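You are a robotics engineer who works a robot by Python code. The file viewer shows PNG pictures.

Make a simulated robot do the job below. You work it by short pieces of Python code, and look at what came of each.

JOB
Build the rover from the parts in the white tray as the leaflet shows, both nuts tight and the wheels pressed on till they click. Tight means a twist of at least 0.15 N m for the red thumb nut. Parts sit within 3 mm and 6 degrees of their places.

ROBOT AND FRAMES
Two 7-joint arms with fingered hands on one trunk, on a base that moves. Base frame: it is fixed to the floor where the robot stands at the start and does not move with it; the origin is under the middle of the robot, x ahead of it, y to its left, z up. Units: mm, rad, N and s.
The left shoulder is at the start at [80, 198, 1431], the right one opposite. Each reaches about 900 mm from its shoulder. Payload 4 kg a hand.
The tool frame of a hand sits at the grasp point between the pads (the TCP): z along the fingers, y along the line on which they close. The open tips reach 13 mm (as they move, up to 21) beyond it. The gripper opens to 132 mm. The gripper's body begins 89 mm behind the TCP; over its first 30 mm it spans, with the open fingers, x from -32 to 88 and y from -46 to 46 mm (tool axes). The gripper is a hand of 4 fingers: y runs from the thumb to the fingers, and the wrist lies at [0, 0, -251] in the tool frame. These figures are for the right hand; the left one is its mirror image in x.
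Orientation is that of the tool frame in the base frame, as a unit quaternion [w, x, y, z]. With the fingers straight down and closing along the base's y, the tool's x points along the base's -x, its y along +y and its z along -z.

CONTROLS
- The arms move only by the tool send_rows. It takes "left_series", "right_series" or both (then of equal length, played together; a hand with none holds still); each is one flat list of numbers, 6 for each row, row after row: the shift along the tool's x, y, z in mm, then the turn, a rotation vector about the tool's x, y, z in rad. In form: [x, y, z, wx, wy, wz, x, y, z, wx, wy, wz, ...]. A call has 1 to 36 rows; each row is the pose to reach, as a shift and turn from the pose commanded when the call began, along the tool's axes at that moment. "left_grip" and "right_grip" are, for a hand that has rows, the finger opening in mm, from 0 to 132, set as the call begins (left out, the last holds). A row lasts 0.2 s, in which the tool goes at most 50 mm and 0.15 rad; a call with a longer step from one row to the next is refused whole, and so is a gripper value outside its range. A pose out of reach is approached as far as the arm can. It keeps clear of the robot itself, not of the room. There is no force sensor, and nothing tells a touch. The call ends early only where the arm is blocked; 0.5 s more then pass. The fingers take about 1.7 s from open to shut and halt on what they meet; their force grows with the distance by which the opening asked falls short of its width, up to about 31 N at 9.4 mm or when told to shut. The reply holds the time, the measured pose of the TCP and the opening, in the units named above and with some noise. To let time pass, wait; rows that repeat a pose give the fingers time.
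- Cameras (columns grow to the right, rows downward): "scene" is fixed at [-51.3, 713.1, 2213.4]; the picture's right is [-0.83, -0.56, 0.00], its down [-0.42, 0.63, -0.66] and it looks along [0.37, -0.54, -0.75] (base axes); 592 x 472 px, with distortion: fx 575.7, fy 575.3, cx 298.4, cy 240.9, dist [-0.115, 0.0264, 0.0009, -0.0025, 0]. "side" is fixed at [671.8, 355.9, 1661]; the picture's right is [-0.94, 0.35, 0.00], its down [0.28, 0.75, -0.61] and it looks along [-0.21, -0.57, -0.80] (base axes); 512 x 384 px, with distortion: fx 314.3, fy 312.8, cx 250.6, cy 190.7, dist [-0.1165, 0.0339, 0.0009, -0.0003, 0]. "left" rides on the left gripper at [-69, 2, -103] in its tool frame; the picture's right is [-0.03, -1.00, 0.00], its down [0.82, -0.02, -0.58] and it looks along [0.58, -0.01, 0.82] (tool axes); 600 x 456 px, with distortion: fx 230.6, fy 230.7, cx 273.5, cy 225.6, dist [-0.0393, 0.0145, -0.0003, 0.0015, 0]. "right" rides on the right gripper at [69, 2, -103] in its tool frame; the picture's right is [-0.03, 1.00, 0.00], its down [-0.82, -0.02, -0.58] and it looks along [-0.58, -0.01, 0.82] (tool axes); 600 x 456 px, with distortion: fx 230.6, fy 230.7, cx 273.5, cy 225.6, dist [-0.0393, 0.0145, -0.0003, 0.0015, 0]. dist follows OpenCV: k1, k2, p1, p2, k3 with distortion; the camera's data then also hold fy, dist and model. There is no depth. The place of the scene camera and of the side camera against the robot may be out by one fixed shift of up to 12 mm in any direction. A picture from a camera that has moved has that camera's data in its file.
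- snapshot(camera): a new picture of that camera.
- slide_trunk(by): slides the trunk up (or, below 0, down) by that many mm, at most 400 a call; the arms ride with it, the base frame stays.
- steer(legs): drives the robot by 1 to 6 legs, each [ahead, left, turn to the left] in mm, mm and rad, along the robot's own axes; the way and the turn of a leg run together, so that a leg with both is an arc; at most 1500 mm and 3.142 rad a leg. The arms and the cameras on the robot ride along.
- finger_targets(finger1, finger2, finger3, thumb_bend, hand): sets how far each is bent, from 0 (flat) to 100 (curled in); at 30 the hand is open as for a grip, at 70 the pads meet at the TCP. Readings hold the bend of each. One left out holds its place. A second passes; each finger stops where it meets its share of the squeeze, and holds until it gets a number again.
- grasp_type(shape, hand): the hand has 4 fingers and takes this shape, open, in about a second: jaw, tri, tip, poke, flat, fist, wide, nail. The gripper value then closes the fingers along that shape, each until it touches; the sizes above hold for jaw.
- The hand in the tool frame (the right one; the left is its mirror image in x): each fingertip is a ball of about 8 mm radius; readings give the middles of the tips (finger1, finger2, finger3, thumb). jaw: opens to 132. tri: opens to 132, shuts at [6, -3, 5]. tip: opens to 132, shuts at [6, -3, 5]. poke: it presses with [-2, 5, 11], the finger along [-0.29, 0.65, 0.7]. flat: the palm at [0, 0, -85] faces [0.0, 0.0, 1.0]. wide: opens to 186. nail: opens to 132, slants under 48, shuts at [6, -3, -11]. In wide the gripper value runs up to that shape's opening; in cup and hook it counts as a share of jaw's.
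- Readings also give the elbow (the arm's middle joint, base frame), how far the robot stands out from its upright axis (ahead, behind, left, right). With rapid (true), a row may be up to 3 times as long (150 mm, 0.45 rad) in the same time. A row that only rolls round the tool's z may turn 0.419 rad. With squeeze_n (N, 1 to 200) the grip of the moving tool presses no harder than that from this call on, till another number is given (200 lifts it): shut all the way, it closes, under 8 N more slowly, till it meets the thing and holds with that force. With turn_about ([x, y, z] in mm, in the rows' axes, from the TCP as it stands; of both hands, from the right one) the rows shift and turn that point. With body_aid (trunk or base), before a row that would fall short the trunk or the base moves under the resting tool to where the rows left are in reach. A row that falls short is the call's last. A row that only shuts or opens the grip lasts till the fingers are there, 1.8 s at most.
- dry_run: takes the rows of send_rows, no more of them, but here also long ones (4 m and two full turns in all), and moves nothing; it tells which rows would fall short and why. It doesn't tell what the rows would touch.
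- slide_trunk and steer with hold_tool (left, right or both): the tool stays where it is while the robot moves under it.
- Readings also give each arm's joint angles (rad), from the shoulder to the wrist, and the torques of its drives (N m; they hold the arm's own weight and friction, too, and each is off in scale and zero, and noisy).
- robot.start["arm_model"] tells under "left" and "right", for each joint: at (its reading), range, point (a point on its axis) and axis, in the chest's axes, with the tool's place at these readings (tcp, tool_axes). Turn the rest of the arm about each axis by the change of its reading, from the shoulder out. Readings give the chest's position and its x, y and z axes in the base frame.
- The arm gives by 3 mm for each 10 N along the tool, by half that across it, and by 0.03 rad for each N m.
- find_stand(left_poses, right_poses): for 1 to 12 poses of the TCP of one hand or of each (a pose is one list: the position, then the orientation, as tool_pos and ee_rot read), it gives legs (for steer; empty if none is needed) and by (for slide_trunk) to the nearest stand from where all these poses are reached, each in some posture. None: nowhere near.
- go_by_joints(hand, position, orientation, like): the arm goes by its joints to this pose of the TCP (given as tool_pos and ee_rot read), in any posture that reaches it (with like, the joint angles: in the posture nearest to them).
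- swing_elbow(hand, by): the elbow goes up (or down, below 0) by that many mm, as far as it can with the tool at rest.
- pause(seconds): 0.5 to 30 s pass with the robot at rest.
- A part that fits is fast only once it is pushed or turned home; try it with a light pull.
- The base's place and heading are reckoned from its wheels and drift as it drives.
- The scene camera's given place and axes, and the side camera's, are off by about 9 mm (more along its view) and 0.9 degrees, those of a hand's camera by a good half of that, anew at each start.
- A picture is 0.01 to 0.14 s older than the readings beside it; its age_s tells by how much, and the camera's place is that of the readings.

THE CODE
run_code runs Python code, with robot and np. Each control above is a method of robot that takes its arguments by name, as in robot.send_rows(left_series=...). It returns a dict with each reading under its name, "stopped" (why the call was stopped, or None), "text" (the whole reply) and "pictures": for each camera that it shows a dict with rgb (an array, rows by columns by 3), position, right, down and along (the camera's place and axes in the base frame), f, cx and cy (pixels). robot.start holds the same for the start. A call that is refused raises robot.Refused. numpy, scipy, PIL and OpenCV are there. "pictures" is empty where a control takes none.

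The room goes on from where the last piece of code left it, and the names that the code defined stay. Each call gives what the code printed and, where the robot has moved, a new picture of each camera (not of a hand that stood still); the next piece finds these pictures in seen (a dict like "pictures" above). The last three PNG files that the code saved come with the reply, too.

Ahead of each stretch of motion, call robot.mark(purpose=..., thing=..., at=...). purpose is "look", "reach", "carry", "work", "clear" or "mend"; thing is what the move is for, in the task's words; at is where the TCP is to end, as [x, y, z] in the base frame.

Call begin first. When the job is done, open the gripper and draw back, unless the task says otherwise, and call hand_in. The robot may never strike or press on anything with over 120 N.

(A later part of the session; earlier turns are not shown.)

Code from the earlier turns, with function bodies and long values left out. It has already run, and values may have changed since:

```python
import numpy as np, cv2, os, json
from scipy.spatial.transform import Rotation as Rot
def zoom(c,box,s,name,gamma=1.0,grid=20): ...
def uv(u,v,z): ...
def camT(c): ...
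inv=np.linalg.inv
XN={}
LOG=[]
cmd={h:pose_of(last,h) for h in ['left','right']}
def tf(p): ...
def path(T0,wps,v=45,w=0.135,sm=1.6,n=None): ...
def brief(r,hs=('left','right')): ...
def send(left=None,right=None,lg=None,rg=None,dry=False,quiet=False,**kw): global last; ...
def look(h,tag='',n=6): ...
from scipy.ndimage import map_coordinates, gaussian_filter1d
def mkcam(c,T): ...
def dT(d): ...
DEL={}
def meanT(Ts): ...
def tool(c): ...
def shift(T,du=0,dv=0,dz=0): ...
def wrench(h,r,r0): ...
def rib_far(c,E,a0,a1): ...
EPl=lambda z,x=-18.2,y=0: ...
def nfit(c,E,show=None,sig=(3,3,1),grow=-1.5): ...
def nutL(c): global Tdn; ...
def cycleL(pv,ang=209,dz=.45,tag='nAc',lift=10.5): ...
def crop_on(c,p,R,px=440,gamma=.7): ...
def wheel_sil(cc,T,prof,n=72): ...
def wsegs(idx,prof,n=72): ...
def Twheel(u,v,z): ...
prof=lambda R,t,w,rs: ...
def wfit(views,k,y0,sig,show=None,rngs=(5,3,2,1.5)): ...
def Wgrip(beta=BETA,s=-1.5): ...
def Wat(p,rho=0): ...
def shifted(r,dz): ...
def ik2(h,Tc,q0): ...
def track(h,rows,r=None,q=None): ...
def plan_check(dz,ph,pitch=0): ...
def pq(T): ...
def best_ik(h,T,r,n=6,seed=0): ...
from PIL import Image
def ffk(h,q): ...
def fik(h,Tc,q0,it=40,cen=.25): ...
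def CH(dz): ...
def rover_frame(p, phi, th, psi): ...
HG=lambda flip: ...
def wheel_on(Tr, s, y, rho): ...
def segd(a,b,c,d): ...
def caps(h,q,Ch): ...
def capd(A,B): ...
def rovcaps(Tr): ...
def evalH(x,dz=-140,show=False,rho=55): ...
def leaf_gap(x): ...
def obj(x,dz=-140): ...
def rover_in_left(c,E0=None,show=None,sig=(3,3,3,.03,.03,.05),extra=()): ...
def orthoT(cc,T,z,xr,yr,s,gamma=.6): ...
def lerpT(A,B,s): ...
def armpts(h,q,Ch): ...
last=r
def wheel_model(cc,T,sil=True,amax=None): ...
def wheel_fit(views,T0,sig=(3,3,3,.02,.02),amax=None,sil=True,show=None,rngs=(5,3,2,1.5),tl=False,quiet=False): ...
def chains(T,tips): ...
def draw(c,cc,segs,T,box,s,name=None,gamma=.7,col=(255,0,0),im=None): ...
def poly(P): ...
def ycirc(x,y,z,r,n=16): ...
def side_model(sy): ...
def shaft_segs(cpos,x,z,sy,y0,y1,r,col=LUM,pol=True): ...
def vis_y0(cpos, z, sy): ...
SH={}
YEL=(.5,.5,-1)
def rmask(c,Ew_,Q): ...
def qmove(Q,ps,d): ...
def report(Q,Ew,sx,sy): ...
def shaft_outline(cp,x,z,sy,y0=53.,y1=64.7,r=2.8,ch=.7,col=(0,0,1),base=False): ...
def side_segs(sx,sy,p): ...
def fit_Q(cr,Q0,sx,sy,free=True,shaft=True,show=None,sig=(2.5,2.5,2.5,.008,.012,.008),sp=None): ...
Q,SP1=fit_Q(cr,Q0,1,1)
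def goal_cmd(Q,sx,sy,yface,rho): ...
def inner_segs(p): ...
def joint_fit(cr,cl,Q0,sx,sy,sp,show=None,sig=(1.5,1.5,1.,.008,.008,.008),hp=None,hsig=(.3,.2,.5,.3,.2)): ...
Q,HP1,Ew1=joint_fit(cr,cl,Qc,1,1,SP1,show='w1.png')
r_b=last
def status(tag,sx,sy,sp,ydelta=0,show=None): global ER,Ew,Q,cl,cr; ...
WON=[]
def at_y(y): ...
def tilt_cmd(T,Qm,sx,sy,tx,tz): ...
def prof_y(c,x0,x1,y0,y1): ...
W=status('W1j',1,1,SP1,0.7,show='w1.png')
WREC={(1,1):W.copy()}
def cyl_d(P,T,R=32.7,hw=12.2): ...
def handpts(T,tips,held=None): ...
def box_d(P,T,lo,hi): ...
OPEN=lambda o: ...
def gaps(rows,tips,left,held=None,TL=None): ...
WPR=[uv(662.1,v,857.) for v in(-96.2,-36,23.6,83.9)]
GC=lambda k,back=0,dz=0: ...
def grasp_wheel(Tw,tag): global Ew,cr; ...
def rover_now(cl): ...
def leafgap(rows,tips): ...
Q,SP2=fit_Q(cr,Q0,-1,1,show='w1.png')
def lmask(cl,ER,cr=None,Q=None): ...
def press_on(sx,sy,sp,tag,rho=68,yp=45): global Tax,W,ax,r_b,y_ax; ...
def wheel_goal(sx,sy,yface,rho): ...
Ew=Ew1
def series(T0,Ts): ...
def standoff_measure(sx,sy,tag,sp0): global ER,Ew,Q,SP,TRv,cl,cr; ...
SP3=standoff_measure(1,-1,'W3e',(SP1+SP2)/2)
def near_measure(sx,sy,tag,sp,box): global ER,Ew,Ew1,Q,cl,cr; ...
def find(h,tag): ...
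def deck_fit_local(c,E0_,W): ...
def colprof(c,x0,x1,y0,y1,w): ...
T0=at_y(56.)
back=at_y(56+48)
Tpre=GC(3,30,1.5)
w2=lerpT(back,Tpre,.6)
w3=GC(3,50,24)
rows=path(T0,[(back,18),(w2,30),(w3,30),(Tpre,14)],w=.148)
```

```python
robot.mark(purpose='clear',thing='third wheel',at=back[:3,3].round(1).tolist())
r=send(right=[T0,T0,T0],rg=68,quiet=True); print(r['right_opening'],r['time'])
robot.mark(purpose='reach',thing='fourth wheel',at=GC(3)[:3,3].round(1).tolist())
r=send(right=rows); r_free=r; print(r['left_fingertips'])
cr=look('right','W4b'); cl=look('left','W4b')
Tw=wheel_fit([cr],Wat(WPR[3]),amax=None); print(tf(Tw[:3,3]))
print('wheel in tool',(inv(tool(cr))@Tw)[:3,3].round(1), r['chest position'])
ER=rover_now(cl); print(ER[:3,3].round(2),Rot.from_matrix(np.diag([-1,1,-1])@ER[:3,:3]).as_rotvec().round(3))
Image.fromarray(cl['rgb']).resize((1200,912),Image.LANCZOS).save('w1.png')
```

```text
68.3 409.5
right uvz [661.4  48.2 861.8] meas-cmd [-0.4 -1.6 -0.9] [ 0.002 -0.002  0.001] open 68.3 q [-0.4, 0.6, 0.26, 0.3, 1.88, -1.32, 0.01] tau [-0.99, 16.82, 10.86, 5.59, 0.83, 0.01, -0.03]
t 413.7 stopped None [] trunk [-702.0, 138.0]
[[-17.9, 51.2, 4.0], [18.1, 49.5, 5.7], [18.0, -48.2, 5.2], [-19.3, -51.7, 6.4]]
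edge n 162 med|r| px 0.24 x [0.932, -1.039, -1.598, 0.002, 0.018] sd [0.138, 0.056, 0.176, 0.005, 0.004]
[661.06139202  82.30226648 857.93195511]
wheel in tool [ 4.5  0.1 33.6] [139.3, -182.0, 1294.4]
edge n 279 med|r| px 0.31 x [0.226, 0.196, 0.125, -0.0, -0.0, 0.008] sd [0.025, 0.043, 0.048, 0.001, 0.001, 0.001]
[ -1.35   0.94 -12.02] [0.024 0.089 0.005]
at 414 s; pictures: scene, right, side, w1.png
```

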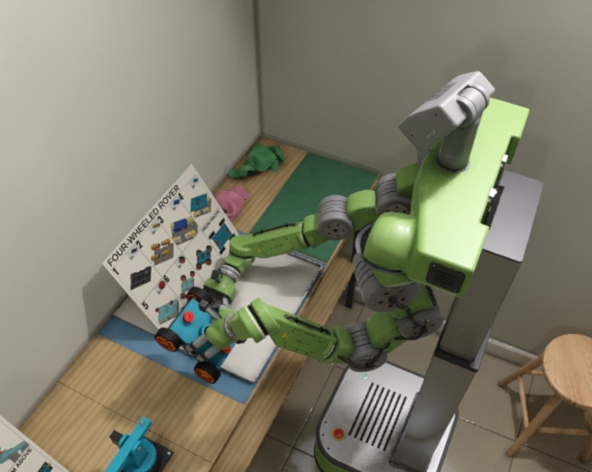

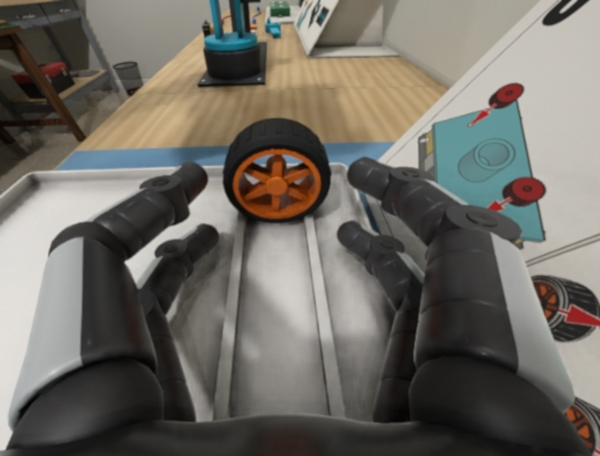

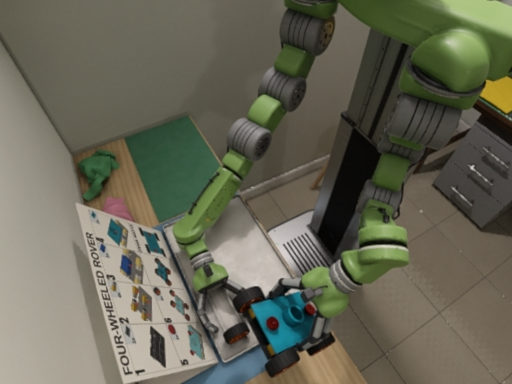

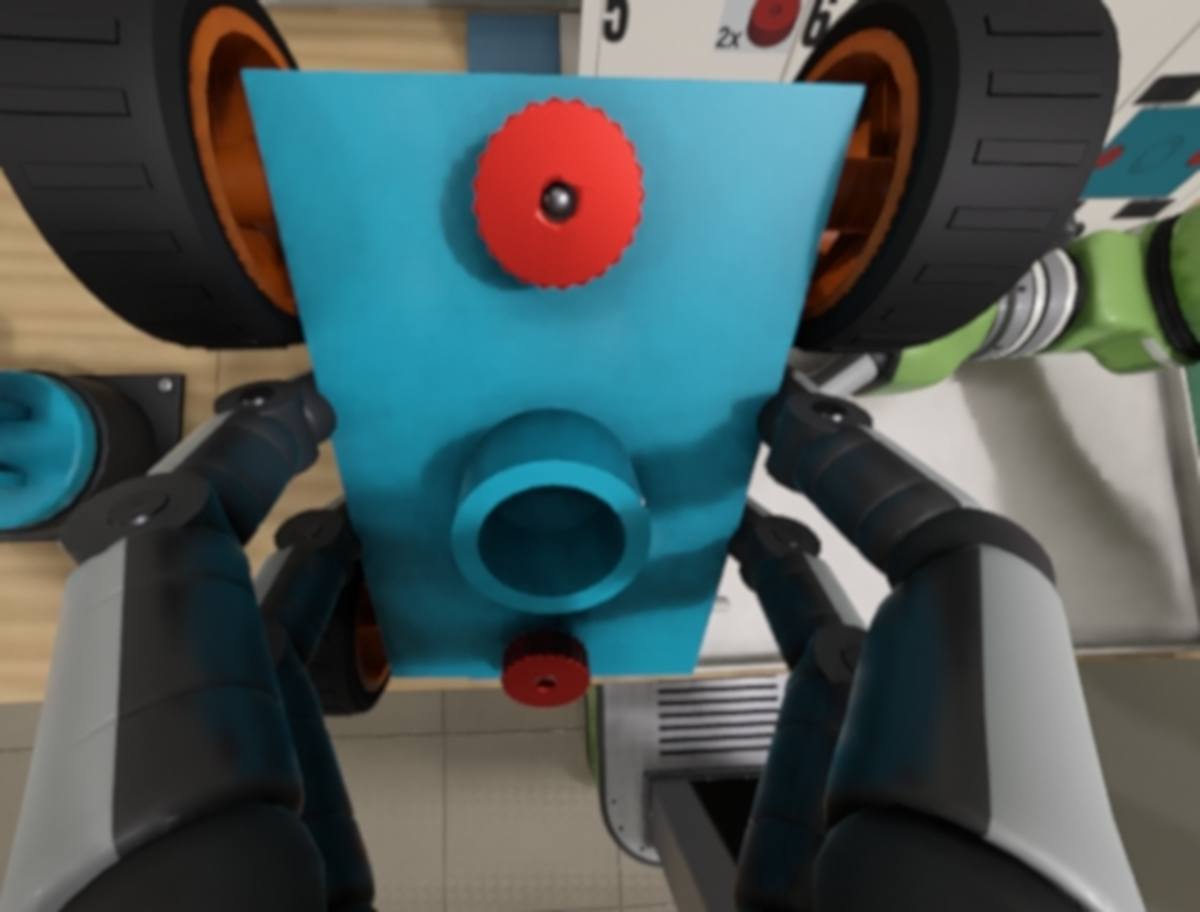

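```python
Tw=wheel_fit([cr],Wat(WPR[3]),amax=5); print(tf(Tw[:3,3]))
grasp_wheel(Tw,'W4d')
cl=look('left','W4d'); ER=rover_now(cl); TRv=tool(cl)@ER; print(tf(TRv[:3,3]),tf(TRv[:3,1]))
T0=cmd['right']; Tso=TRv@wheel_goal(-1,-1,138,68)@inv(Ew); Tso[:3,3]+=uv(0,2,1)
w1=shift(T0,0,-6,22); w2=lerpT(w1,Tso,.5); w2[:3,3]=uv(600,10,925)
rows=path(T0,[(w1,11),(w2,30),(Tso,30)],w=.12); track('right',rows); gaps(rows,last['right_fingertips'],[],held=Ew); print(tf(Tso[:3,3]))
print(leafgap(rows,last['right_fingertips']))
```

```text
edge n 108 med|r| px 0.14 x [-0.046, -1.059, -0.592, 0.003, 0.003] sd [0.265, 0.074, 0.29, 0.005, 0.005]
[661.0412266   83.30783778 856.95384785]
F(u,v,z) [-2.3 -1.   2.5] F tool [ 2.2 -2.3 -1.5] M tool [-0.66 -0.02 -0.11] dtau [0.05, -0.07, -1.19, -1.0, -0.39, 0.0, 0.1]
right uvz [661.3  76.3 860.7] meas-cmd [-0.5 -2.  -0.5] [-0.002  0.003  0.008] open 49.5 q [-0.45, 0.78, 0.06, 0.27, 1.9, -1.26, -0.05] tau [0.13, 17.74, 10.39, 5.43, 0.75, -0.07, 0.02]
t 416.7 stopped None [] trunk [-702.0, 138.0]
[[17.8, 32.4, 5.6], [-18.5, 32.8, 4.2], [-18.2, -32.0, 3.8], [18.3, -31.2, 4.2]] [55.0, 56.0, 56.0, 55.0]
edge n 135 med|r| px 0.27 x [0.279, 0.36, -1.271, 0.01, 0.001] sd [0.155, 0.097, 0.159, 0.005, 0.003]
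wheel in tool [0.3 0.4 2.7] [ 0.226 -0.01   0.974]
edge n 278 med|r| px 0.31 x [0.007, -0.01, 0.031, -0.0, 0.0, 0.0] sd [0.026, 0.043, 0.047, 0.001, 0.001, 0.001]
[ 561.48458472  143.84656117 1020.98688094] [ 0.01771592  0.99976038 -0.01285808]
right n 11 err 0.0  min [-0.45, -0.18, -0.0, 0.39, 1.75, -1.6, 0.0] max [-0.37, 0.77, 0.64, 1.35, 1.88, -1.25, 1.35]
gaps [tray wheels, mounted wheels, rover, left hand, lowest z]
[[999 999 999 999 999 999 999 999 999 999 999]
 [ 73  70  70  76  74  67  65  64  69  76  80]
 [103  97  89  78  71  68  67  69  74  79  80]
 [106 101  93  81  73  67  64  62  64  67  69]
 [831 840 850 861 873 882 892 903 915 925 929]]
[517.8831645   -6.88458543 974.86827326]
[25, 29, 36, 52, 72, 93, 117, 143, 171, 193, 201]
at 417 s; pictures: scene, right, side, w0.png
```

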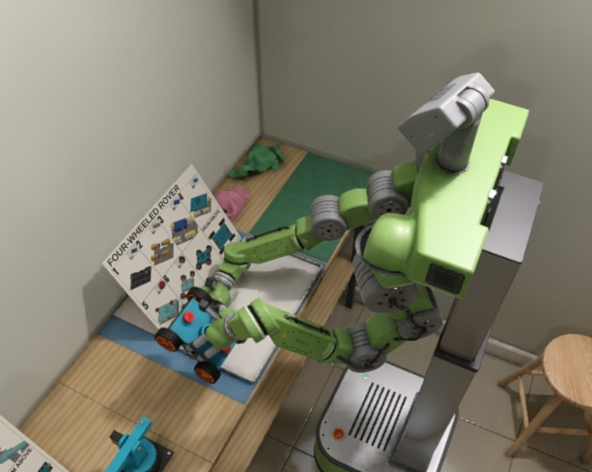

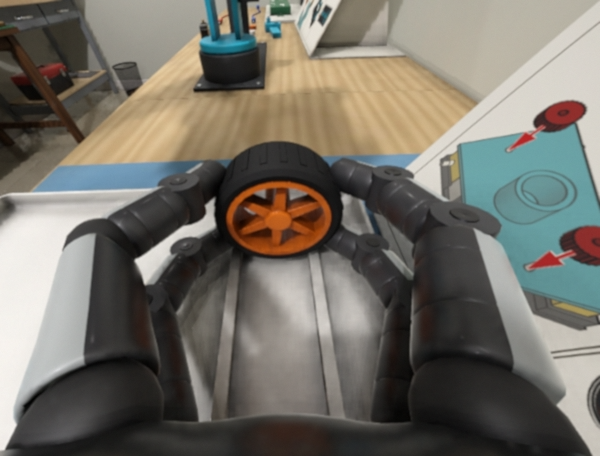

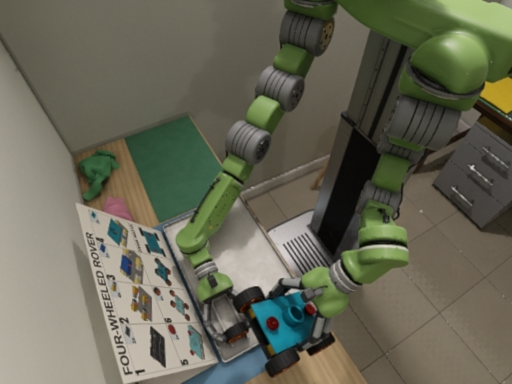

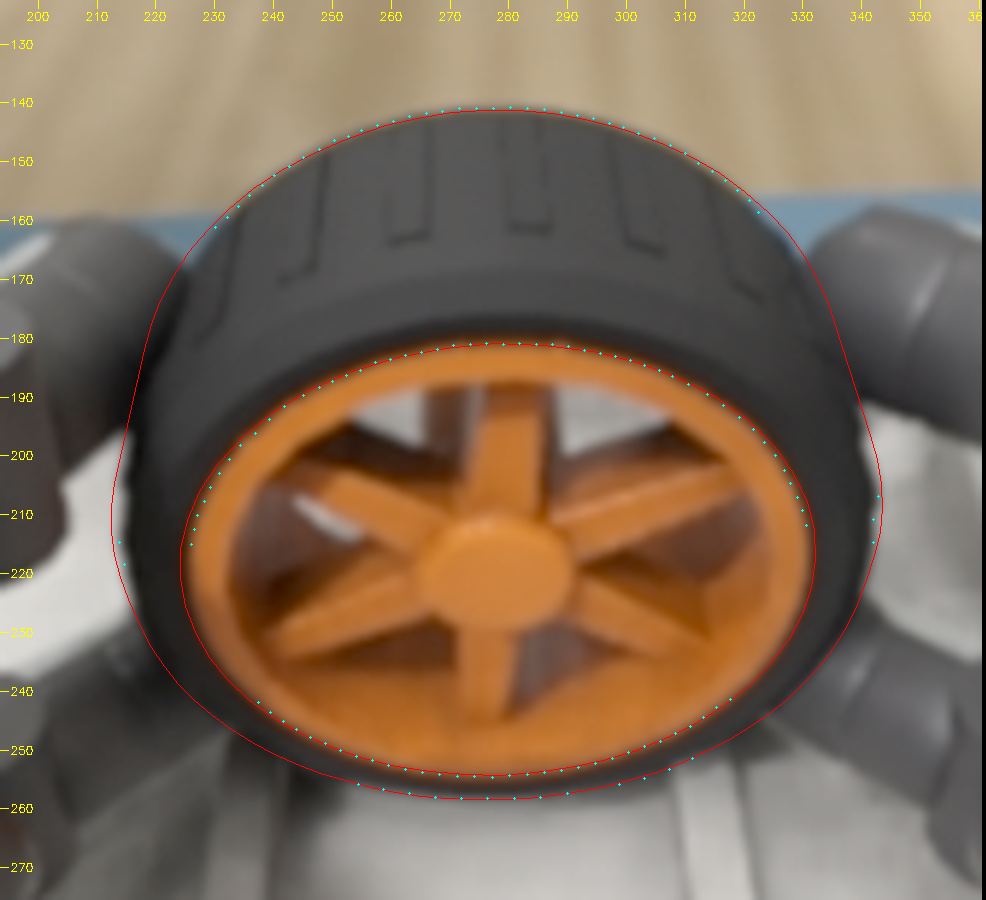

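```python
robot.mark(purpose='carry',thing='fourth wheel',at=(TRv@wheel_goal(-1,-1,55,68)@inv(Ew))[:3,3].round(1).tolist())
r=send(right=rows); print(r['right_fingertips'])
SP4=standoff_measure(-1,-1,'W4e',(SP1+SP2+SP3)/3)
```

```text
right uvz [517.7  -8.9 975.2] meas-cmd [-0.2 -2.   0.3] [-0.004  0.001  0.005] open 49.5 q [-0.39, -0.45, 1.25, 0.82, 1.79, -1.54, 1.14] tau [-0.4, 8.88, 11.1, 6.15, 1.2, 0.38, -0.07]
t 419.4 stopped None [] trunk [-702.0, 138.0]
[[17.8, 32.4, 5.6], [-18.5, 32.8, 4.2], [-18.2, -32.0, 3.8], [18.3, -31.2, 4.2]]
edge n 283 med|r| px 0.32 x [0.047, -0.028, 0.116, -0.002, 0.001, 0.001] sd [0.027, 0.041, 0.046, 0.001, 0.001, 0.001]
edge n 138 med|r| px 0.29 x [-0.469, -0.096, 0.164, -0.002, -0.009] sd [0.157, 0.083, 0.155, 0.004, 0.003]
wheel in tool [-0.1   0.26  2.93] [ 0.217 -0.008  0.976]
hub-shaft dx -0.21 dz -0.23  hub face y -137.6  axis tilt x -0.012 z -0.003
edge n 121 med|r| px 0.12 x [1.736, -0.494, -3.277, 0.002, -0.006, 0.002, 0.805, 0.973, 0.875, 0.23, 0.0, -0.264] sd [0.964, 2.062, 0.468, 0.008, 0.002, 0.008, 0.254, 0.449, 0.24, 0.469, 0.398, 1.449]
hub-shaft dx -2.08 dz 3.18  hub face y -137.1  axis tilt x -0.010 z -0.004
[ -4.99046115 -30.57548434 -19.96895545  36.54283552  72.62870187
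  50.77529549]
at 419 s; pictures: scene, right, side, w1.png
```

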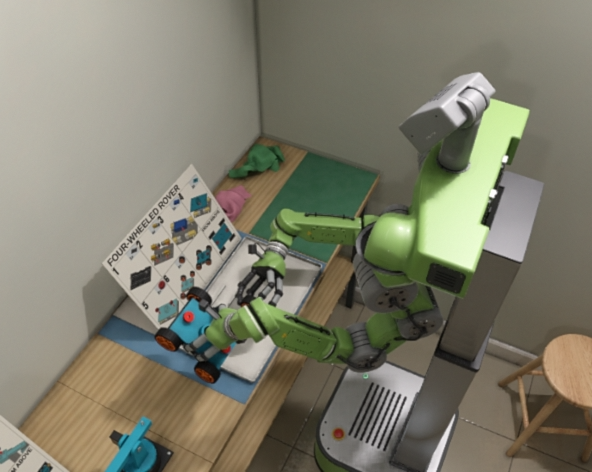

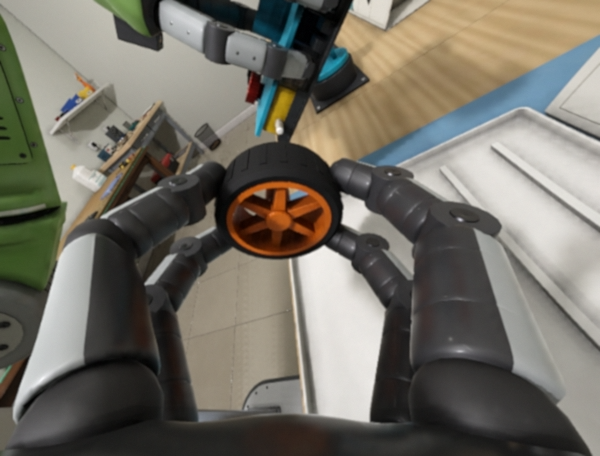

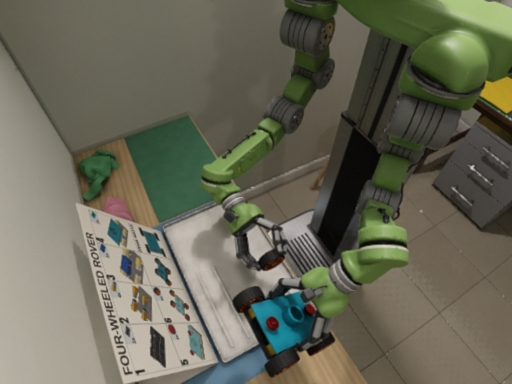

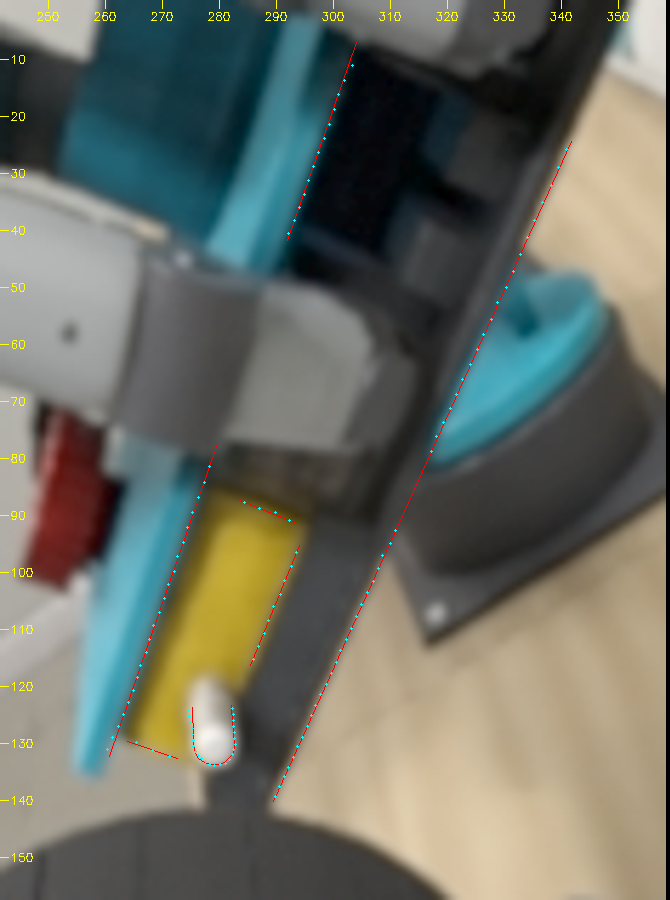

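```python
SH[-1,-1]=np.array([-62.6,-16.8,2.8]); SP=(SP1+SP2+SP3)/3
Q,SP4=fit_Q(cr,inv(tool(cr))@TRv@dT([1.5,0,-2.5,0,0,0]),-1,-1); report(Q,Ew,-1,-1); print(SP4)
near_measure(-1,-1,'W4f',SP4,(335,265,415,345))
```

```text
edge n 121 med|r| px 0.12 x [0.638, -0.006, -0.315, 0.001, -0.006, 0.002, 0.286, 0.443, 0.331, 0.701, 0.422, -0.12] sd [0.966, 2.066, 0.472, 0.008, 0.002, 0.008, 0.255, 0.447, 0.241, 0.471, 0.405, 1.449]
hub-shaft dx -1.85 dz 3.32  hub face y -137.6  axis tilt x -0.010 z -0.004
[ -5.51011915 -31.10471412 -20.51304706  37.01428034  73.05023289
  50.91923336]
[ 4.93736007 64.92710434 -2.87964035] 0.6751208488325732
right uvz [520.8  55.8 973. ] meas-cmd [-2.  -2.3  1. ] [-0.01  0.   -0.  ] open 49.1 q [-0.53, -0.29, 1.16, 0.74, 1.71, -1.35, 1.09] tau [-0.48, 9.86, 11.97, 7.0, 0.96, 0.51, -0.02]
t 420.9 stopped None [] trunk [-702.0, 138.0]
[[17.8, 32.4, 5.6], [-18.5, 32.8, 4.2], [-18.2, -32.0, 3.8], [18.3, -31.2, 4.2]]
edge n 257 med|r| px 0.23 x [-0.28, 0.04, -0.055, 0.002, -0.001, -0.006] sd [0.024, 0.043, 0.047, 0.001, 0.001, 0.001]
edge n 137 med|r| px 0.24 x [-0.443, 0.081, 0.4, -0.0, -0.008] sd [0.179, 0.076, 0.17, 0.004, 0.003]
[-0.44  0.34  3.41] [ 0.209 -0.008  0.978]
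edge n 92 med|r| px 0.23 x [0.494, 0.251, 0.576, -0.005, 0.004, -0.014, -0.029, -0.029, 0.025, -0.0, -0.044, -0.008, -0.011] sd [0.155, 0.132, 0.126, 0.006, 0.003, 0.005, 0.095, 0.049, 0.093, 0.1, 0.089, 0.006, 0.006]
edge n 93 med|r| px 0.22 x [0.068, -0.028, 0.036, -0.001, -0.001, -0.005, -0.014, -0.024, 0.018, 0.0, -0.046, -0.008, -0.009] sd [0.144, 0.129, 0.125, 0.006, 0.003, 0.005, 0.095, 0.049, 0.093, 0.1, 0.089, 0.006, 0.006]
hub-shaft dx -0.42 dz -1.21  hub face y -70.5  axis tilt x -0.025 z -0.005
at 421 s; pictures: scene, right, side, w1.png, w2.png
```

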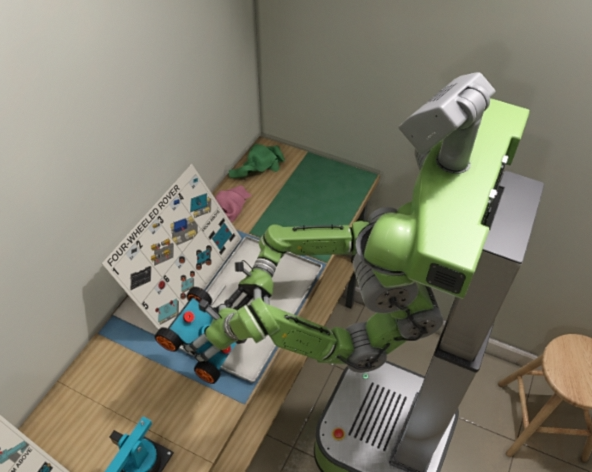

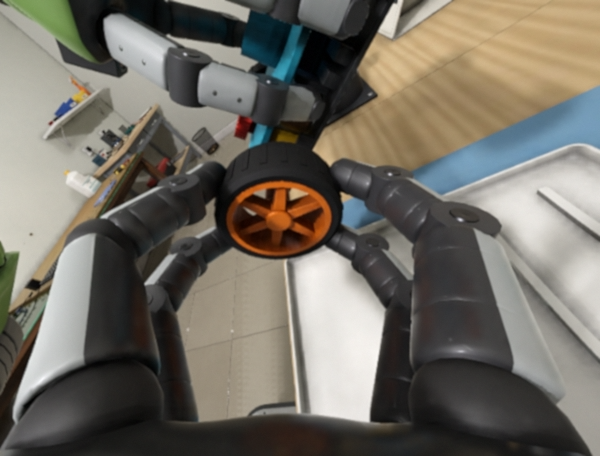

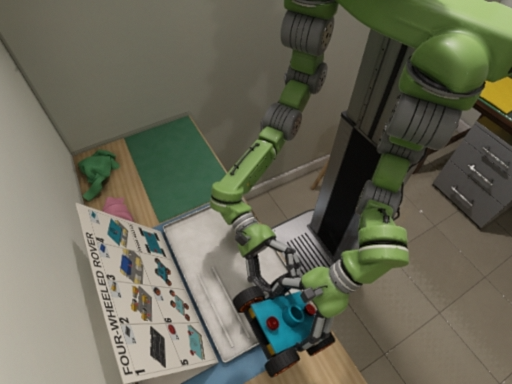

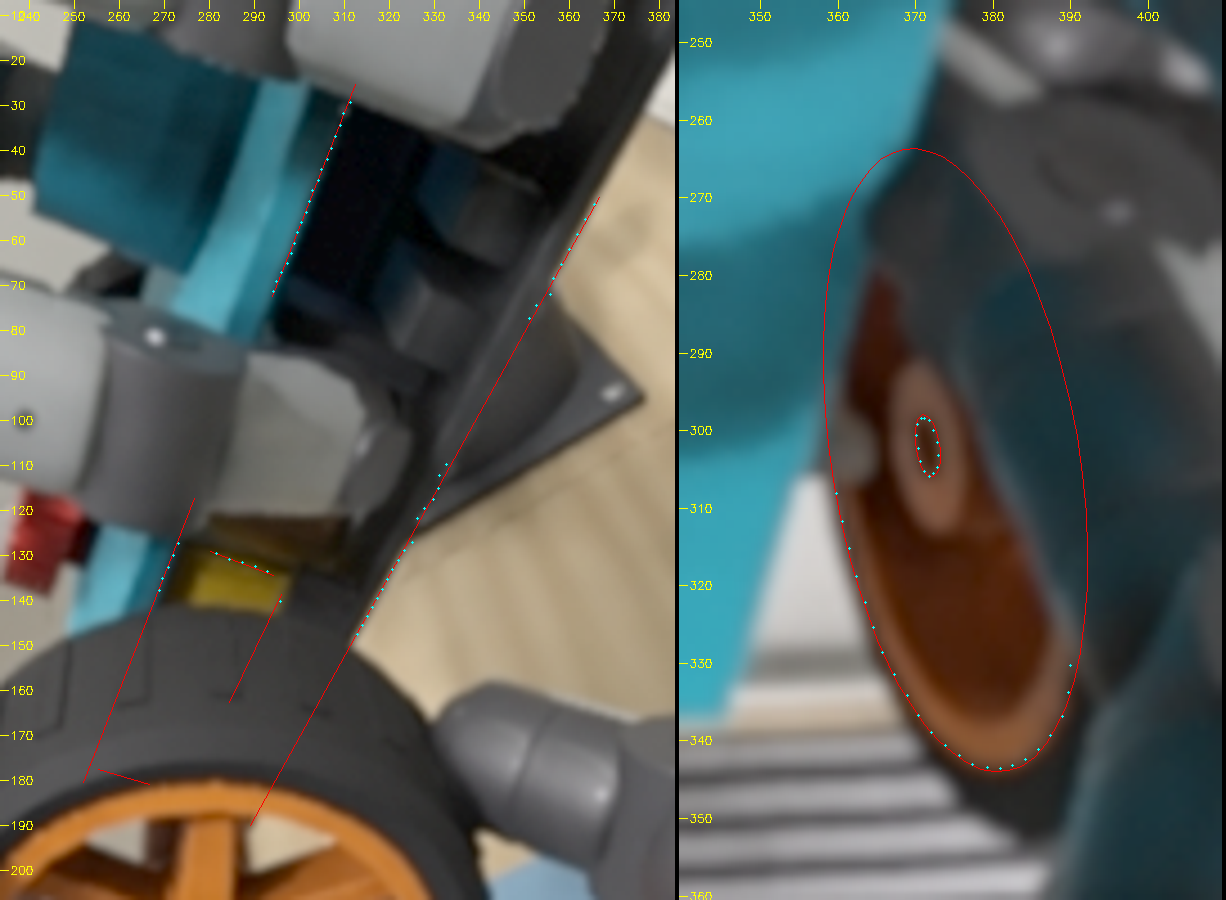

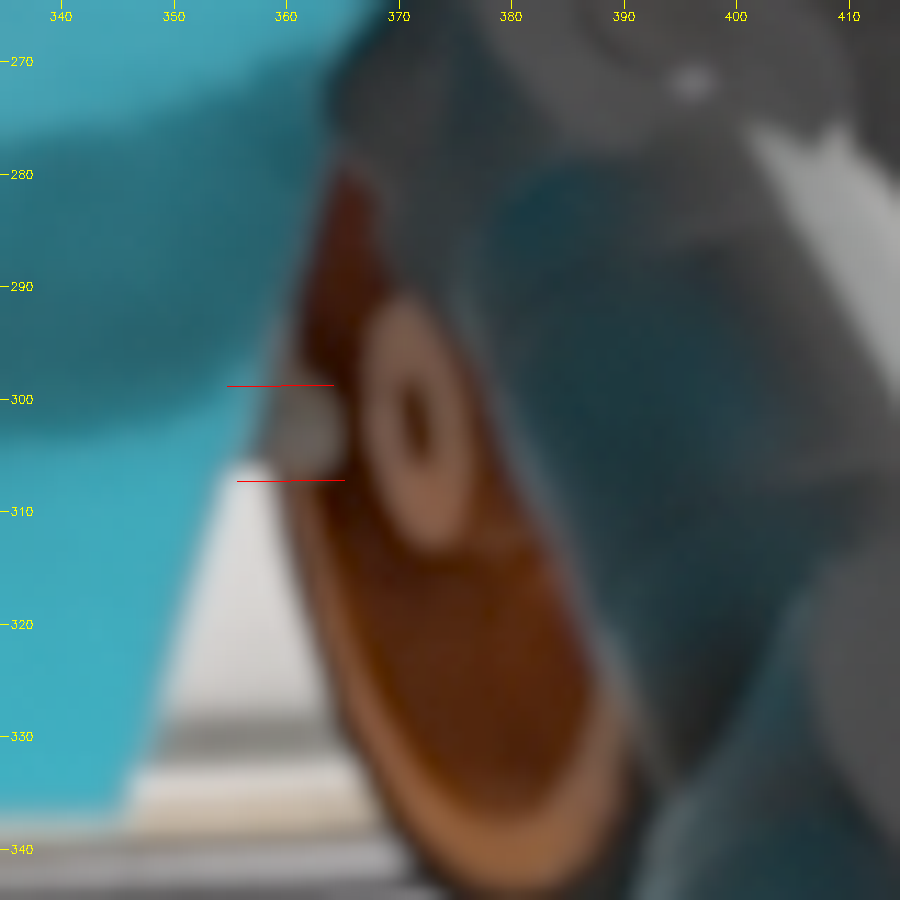

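```python
ok=press_on(-1,-1,SP4,'fourth wheel',yp=44)
```

```text
F(u,v,z) [-1.7 -4.6  0.1] F tool [-1.8 -1.3 -4.4] M tool [-0.21 -0.03 -0.  ] dtau [-0.89, 1.25, 0.57, 0.26, 0.26, 0.4, 0.0]
F(u,v,z) [4.4 5.7 1.2] F tool [-4.   5.8  1.7] M tool [0.45 0.72 0.13] dtau [-1.09, -1.45, -1.34, 0.55, 0.74, 0.07, 0.13]
edge n 270 med|r| px 0.27 x [-0.05, 0.246, 0.029, 0.001, -0.004, -0.003] sd [0.023, 0.047, 0.049, 0.001, 0.001, 0.001]
edge n 80 med|r| px 0.23 x [0.169, 3.967, 0.399, 0.001, -0.005, 0.001, -0.005, -0.018, 0.005, -0.0, 0.014, -0.005, -0.006] sd [0.167, 0.14, 0.175, 0.009, 0.003, 0.007, 0.096, 0.049, 0.095, 0.1, 0.097, 0.007, 0.007]
wheel in hand [-0.88  0.17  3.6 ] [ 0.197 -0.006  0.98 ] rover in hand [ -1.09   1.18 -12.17] [ 0.024  0.085 -0.002]
hub-shaft dx -0.58 dz -1.56  hub face y -63.5  axis tilt x -0.022 z -0.002
NOT ENTERED
at 423 s; pictures: scene, right, side
```

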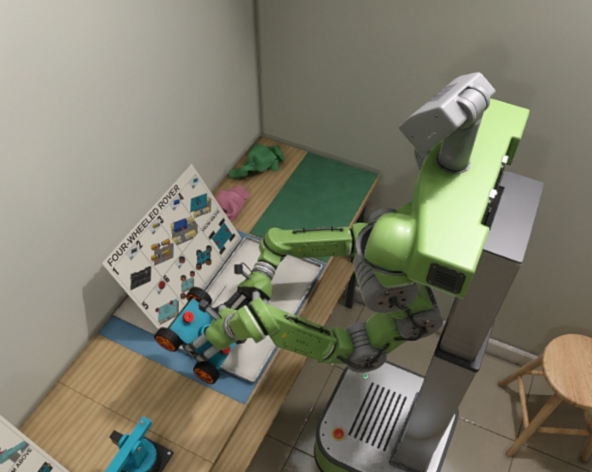

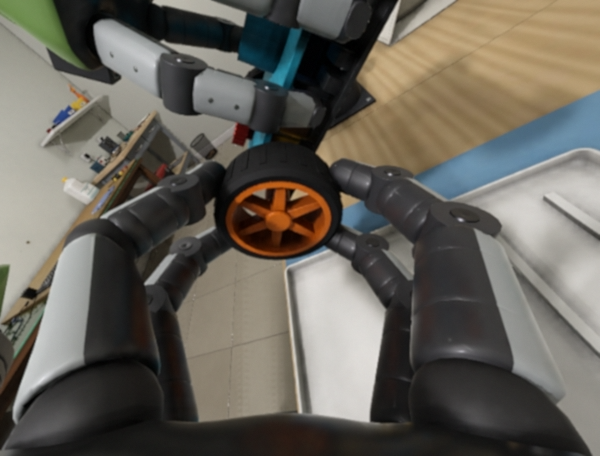

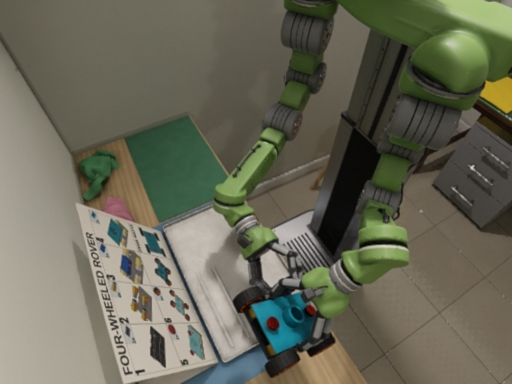

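```python
Q,_,Ew1=joint_fit(cr,cl,Q,-1,-1,SP4,show='w1.png',hp=HP1,hsig=(.1,.05,.1,.1,.1),sig=(1.5,1.5,1.5,.008,.008,.008)); report(Q,Ew1,-1,-1)
ccl=mkcam(cl,inv(ER)@XN['left']@dT(DEL['left'])); x,z,_=SH[-1,-1]
im=draw(cl,ccl,shaft_segs(ccl['position'],x,z,-1,58,64.7,2.8),np.eye(4),(340,280,390,325),20,'w2.png',gamma=.5)
brief(last)
```

```text
edge n 81 med|r| px 0.22 x [-0.008, 0.031, -0.036, 0.001, -0.0, 0.001, 0.001, -0.019, 0.009, -0.0, 0.012, -0.006, -0.007] sd [0.156, 0.138, 0.158, 0.006, 0.003, 0.005, 0.095, 0.049, 0.094, 0.1, 0.097, 0.006, 0.006]
hub-shaft dx -0.57 dz -1.53  hub face y -63.5  axis tilt x -0.022 z -0.004
left uvz [ 568.   143.  1011.1] meas-cmd [0.7 3.5 1. ] [ 0.011  0.002 -0.002] open 81.8 q [0.63, -0.56, 1.04, 1.86, 1.18, -2.15, 1.86] tau [-0.68, 6.13, 11.58, 8.61, 1.42, 1.48, -0.01]
right uvz [521.9  64.6 971.8] meas-cmd [-0.9 -4.5 -0.7] [-0.005  0.     0.002] open 49.0 q [-0.56, -0.28, 1.14, 0.74, 1.7, -1.3, 1.07] tau [-1.37, 11.11, 12.54, 7.26, 1.22, 0.91, -0.02]
t 422.6 stopped None [] trunk [-702.0, 138.0]
at 423 s; pictures: w1.png, w2.png
```

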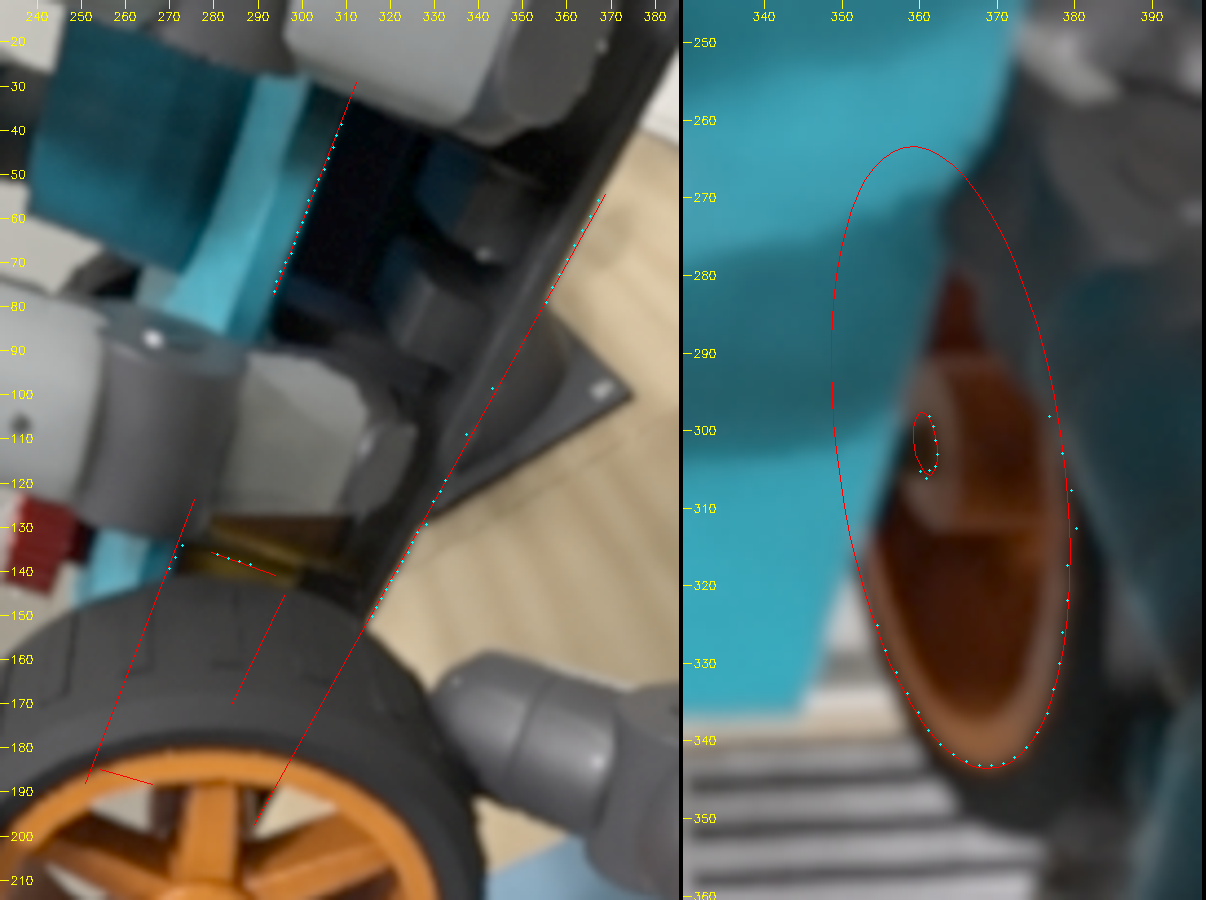

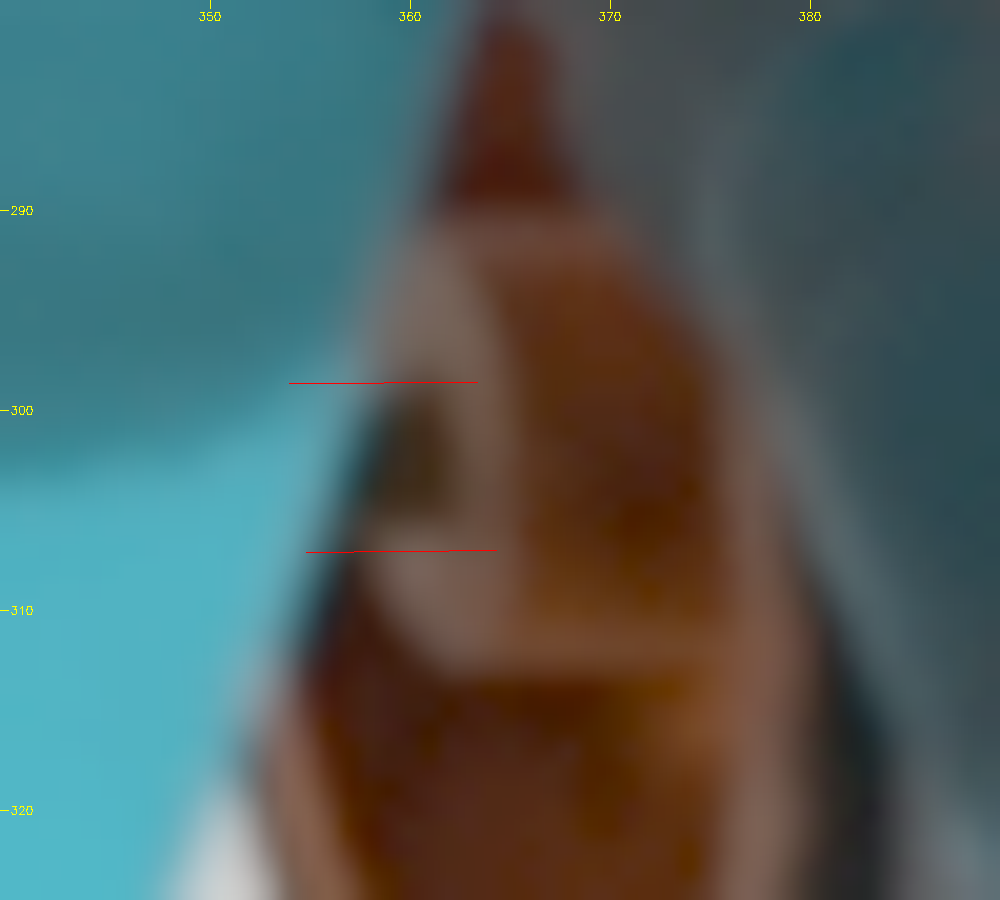

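```python
Rv=(cmd['right']@Q)[:3,:3]; dsh=Rv@np.array([1.15,0,1.3])
def sh_(T,s): T=T.copy(); T[:3,3]+=dsh*s; return T
robot.mark(purpose='mend',thing='fourth wheel',at=sh_(at_y(55),1)[:3,3].round(1).tolist())
r=send(right=[sh_(at_y(62.3),.2),sh_(at_y(63.3),.9),sh_(at_y(62.5),1),sh_(at_y(60.8),1),sh_(at_y(59.5),1)],quiet=True)
wrench('right',r,r_b); wrench('left',r,r_b)
Tax=cmd['right'].copy(); y_ax=59.5
W=status('W4g2',-1,-1,SP4,-2,show='w1.png')
```

```text
F(u,v,z) [-4.1 -6.  -0.5] F tool [-3.8 -3.  -5.5] M tool [-0.64  0.16 -0.03] dtau [-0.64, 2.47, 1.26, 0.6, 0.51, 0.66, 0.03]
F(u,v,z) [3.4 5.6 1.5] F tool [-3.5  5.7  0.9] M tool [0.3  0.28 0.1 ] dtau [-1.36, -1.76, -1.66, -0.05, 0.73, -0.18, 0.1]
edge n 262 med|r| px 0.25 x [0.036, 0.039, 0.053, -0.001, 0.003, 0.0] sd [0.023, 0.045, 0.049, 0.001, 0.001, 0.001]
edge n 87 med|r| px 0.26 x [0.102, 2.095, -0.317, -0.0, 0.003, -0.004, 0.008, -0.027, -0.005, -0.0, 0.0, -0.01, -0.007] sd [0.151, 0.139, 0.183, 0.009, 0.003, 0.007, 0.096, 0.049, 0.095, 0.1, 0.096, 0.007, 0.007]
wheel in hand [-0.95  0.18  3.64] [ 0.193 -0.007  0.981] rover in hand [ -1.13   1.22 -12.22] [ 0.023  0.087 -0.002]
hub-shaft dx -0.65 dz -1.26  hub face y -63.6  axis tilt x -0.025 z -0.007
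at 424 s; pictures: scene, side, w1.png
```

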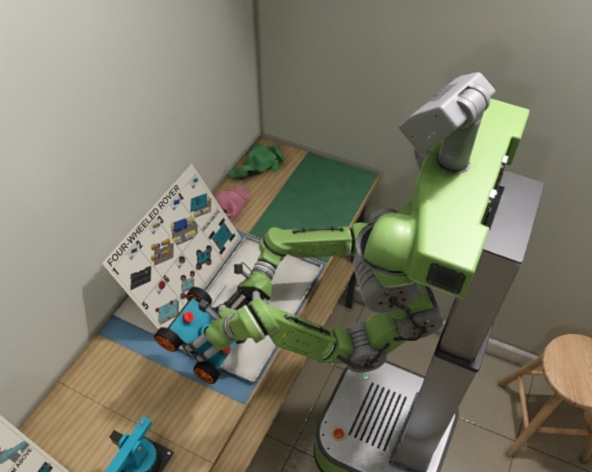

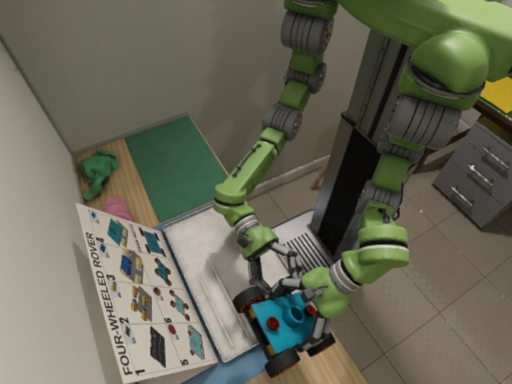

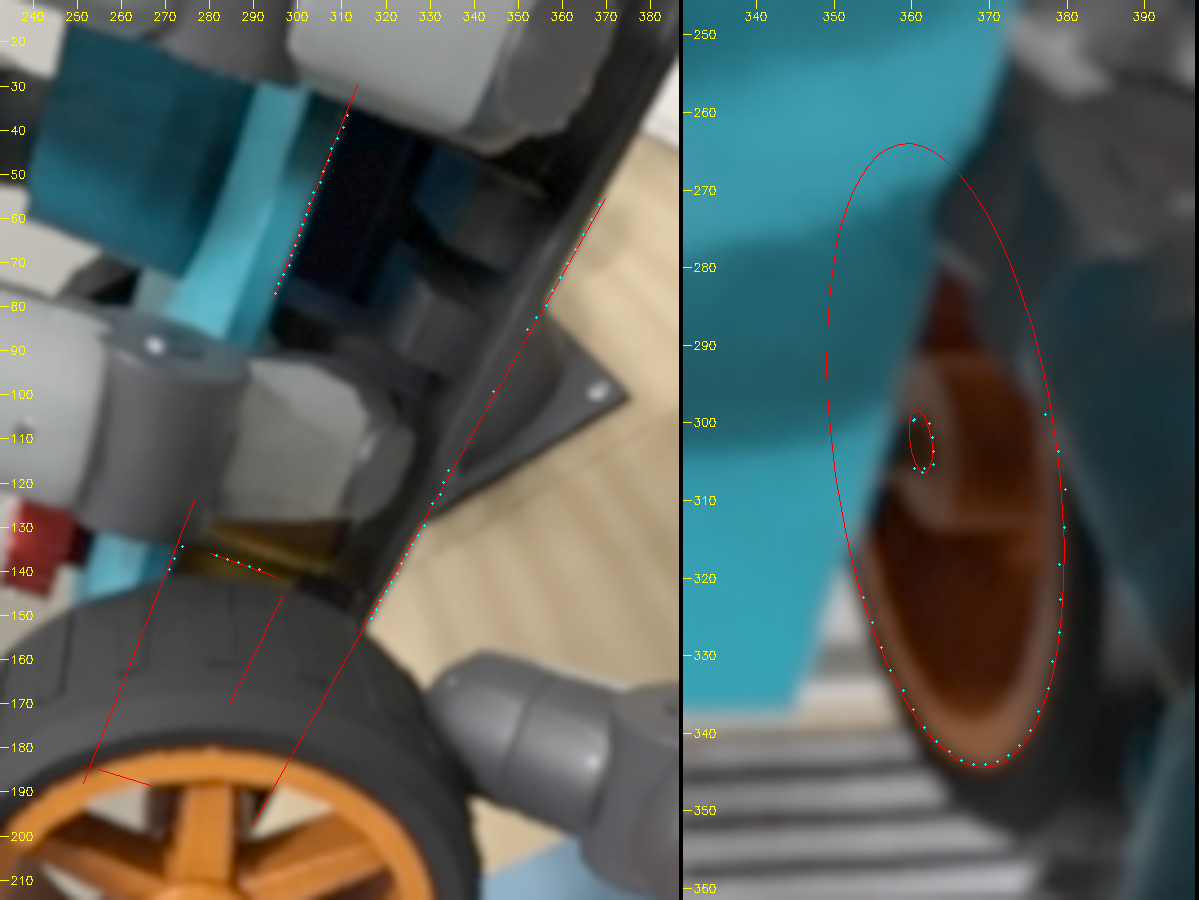

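```python
def meanpose(h,n=20):
    Ts=[]
    for i in range(n):
        c=robot.snapshot(camera=h)['pictures'][h]; Ts.append(camT(c)@inv(XN[h]))
    return meanT(Ts),np.std([T[:3,3] for T in Ts],0)
print(meanpose('right')[1])
for tg in ('W4e','W4f','fourth wheelg','W4g2'):
    a,b=find('right',tg),find('left',tg); print(tg,'R cam',tf((camT(a)@inv(XN['right']))[:3,3]).round(1),'read',tf(np.array(a['r']['right_tool_pos'])).round(1),'L cam',tf((camT(b)@inv(XN['left']))[:3,3]).round(1),'read',tf(np.array(a['r']['left_tool_pos'])).round(1), a['r']['right_joint torques'],a['r']['left_joint torques'],a['r']['chest position'])
for L in LOG[-4:]: print(tf(L['cmd']['right'][:3,3]).round(1))
ims=[zoom(find('left',tg),(345,283,385,320),11,None,gamma=.5,grid=5) for tg in('W4f','fourth wheelg','W4g2')]; Image.fromarray(np.hstack(ims)).save('w1.png')
ims=[zoom(find('right',tg),(245,172,315,232),6.5,None,gamma=.5,grid=10) for tg in('W4f','fourth wheelg','W4g2')]; ims2=[zoom(find('right',tg),(245,172,315,232),6.5,None,gamma=.5,grid=10) for tg in('W1f','W1g','W1h')]
Image.fromarray(np.vstack([np.hstack(ims),np.hstack(ims2)])).save('w2.png')
```

```text
[0. 0. 0.]
W4e R cam [518.4  -9.  974.7] read [517.7  -8.9 975.2] L cam [ 568.3  142.9 1010.8] read [ 568.9  141.4 1011.1] [-0.4, 8.88, 11.1, 6.15, 1.2, 0.38, -0.07] [0.06, 7.1, 12.86, 9.03, 0.73, 1.38, -0.16] [139.0, -183.0, 1292.3]
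W4f R cam [522.6  56.1 971.7] read [520.8  55.8 973. ] L cam [ 567.8  143.1 1010.9] read [ 568.5  141.6 1011.3] [-0.48, 9.86, 11.97, 7.0, 0.96, 0.51, -0.02] [0.41, 7.58, 12.92, 8.06, 0.68, 1.41, -0.14] [138.8, -182.9, 1292.3]
fourth wheelg R cam [522.3  64.8 971.2] read [521.9  64.6 971.8] L cam [ 568.2  143.5 1010.7] read [ 568.   143.  1011.1] [-1.37, 11.11, 12.54, 7.26, 1.22, 0.91, -0.02] [-0.68, 6.13, 11.58, 8.61, 1.42, 1.48, -0.01] [138.9, -182.9, 1292.3]
W4g2 R cam [522.5  65.  971.9] read [523.   65.4 972.8] L cam [ 568.4  143.5 1010.9] read [ 568.2  142.9 1011.3] [-1.12, 12.33, 13.23, 7.6, 1.47, 1.17, 0.01] [-0.95, 5.82, 11.26, 8.01, 1.41, 1.23, -0.04] [138.9, -182.9, 1292.3]
[517.9  -6.9 974.9]
[522.8  58.  972. ]
[522.8  69.1 972.5]
[523.   69.1 974.2]
at 424 s; pictures: w1.png, w2.png
```

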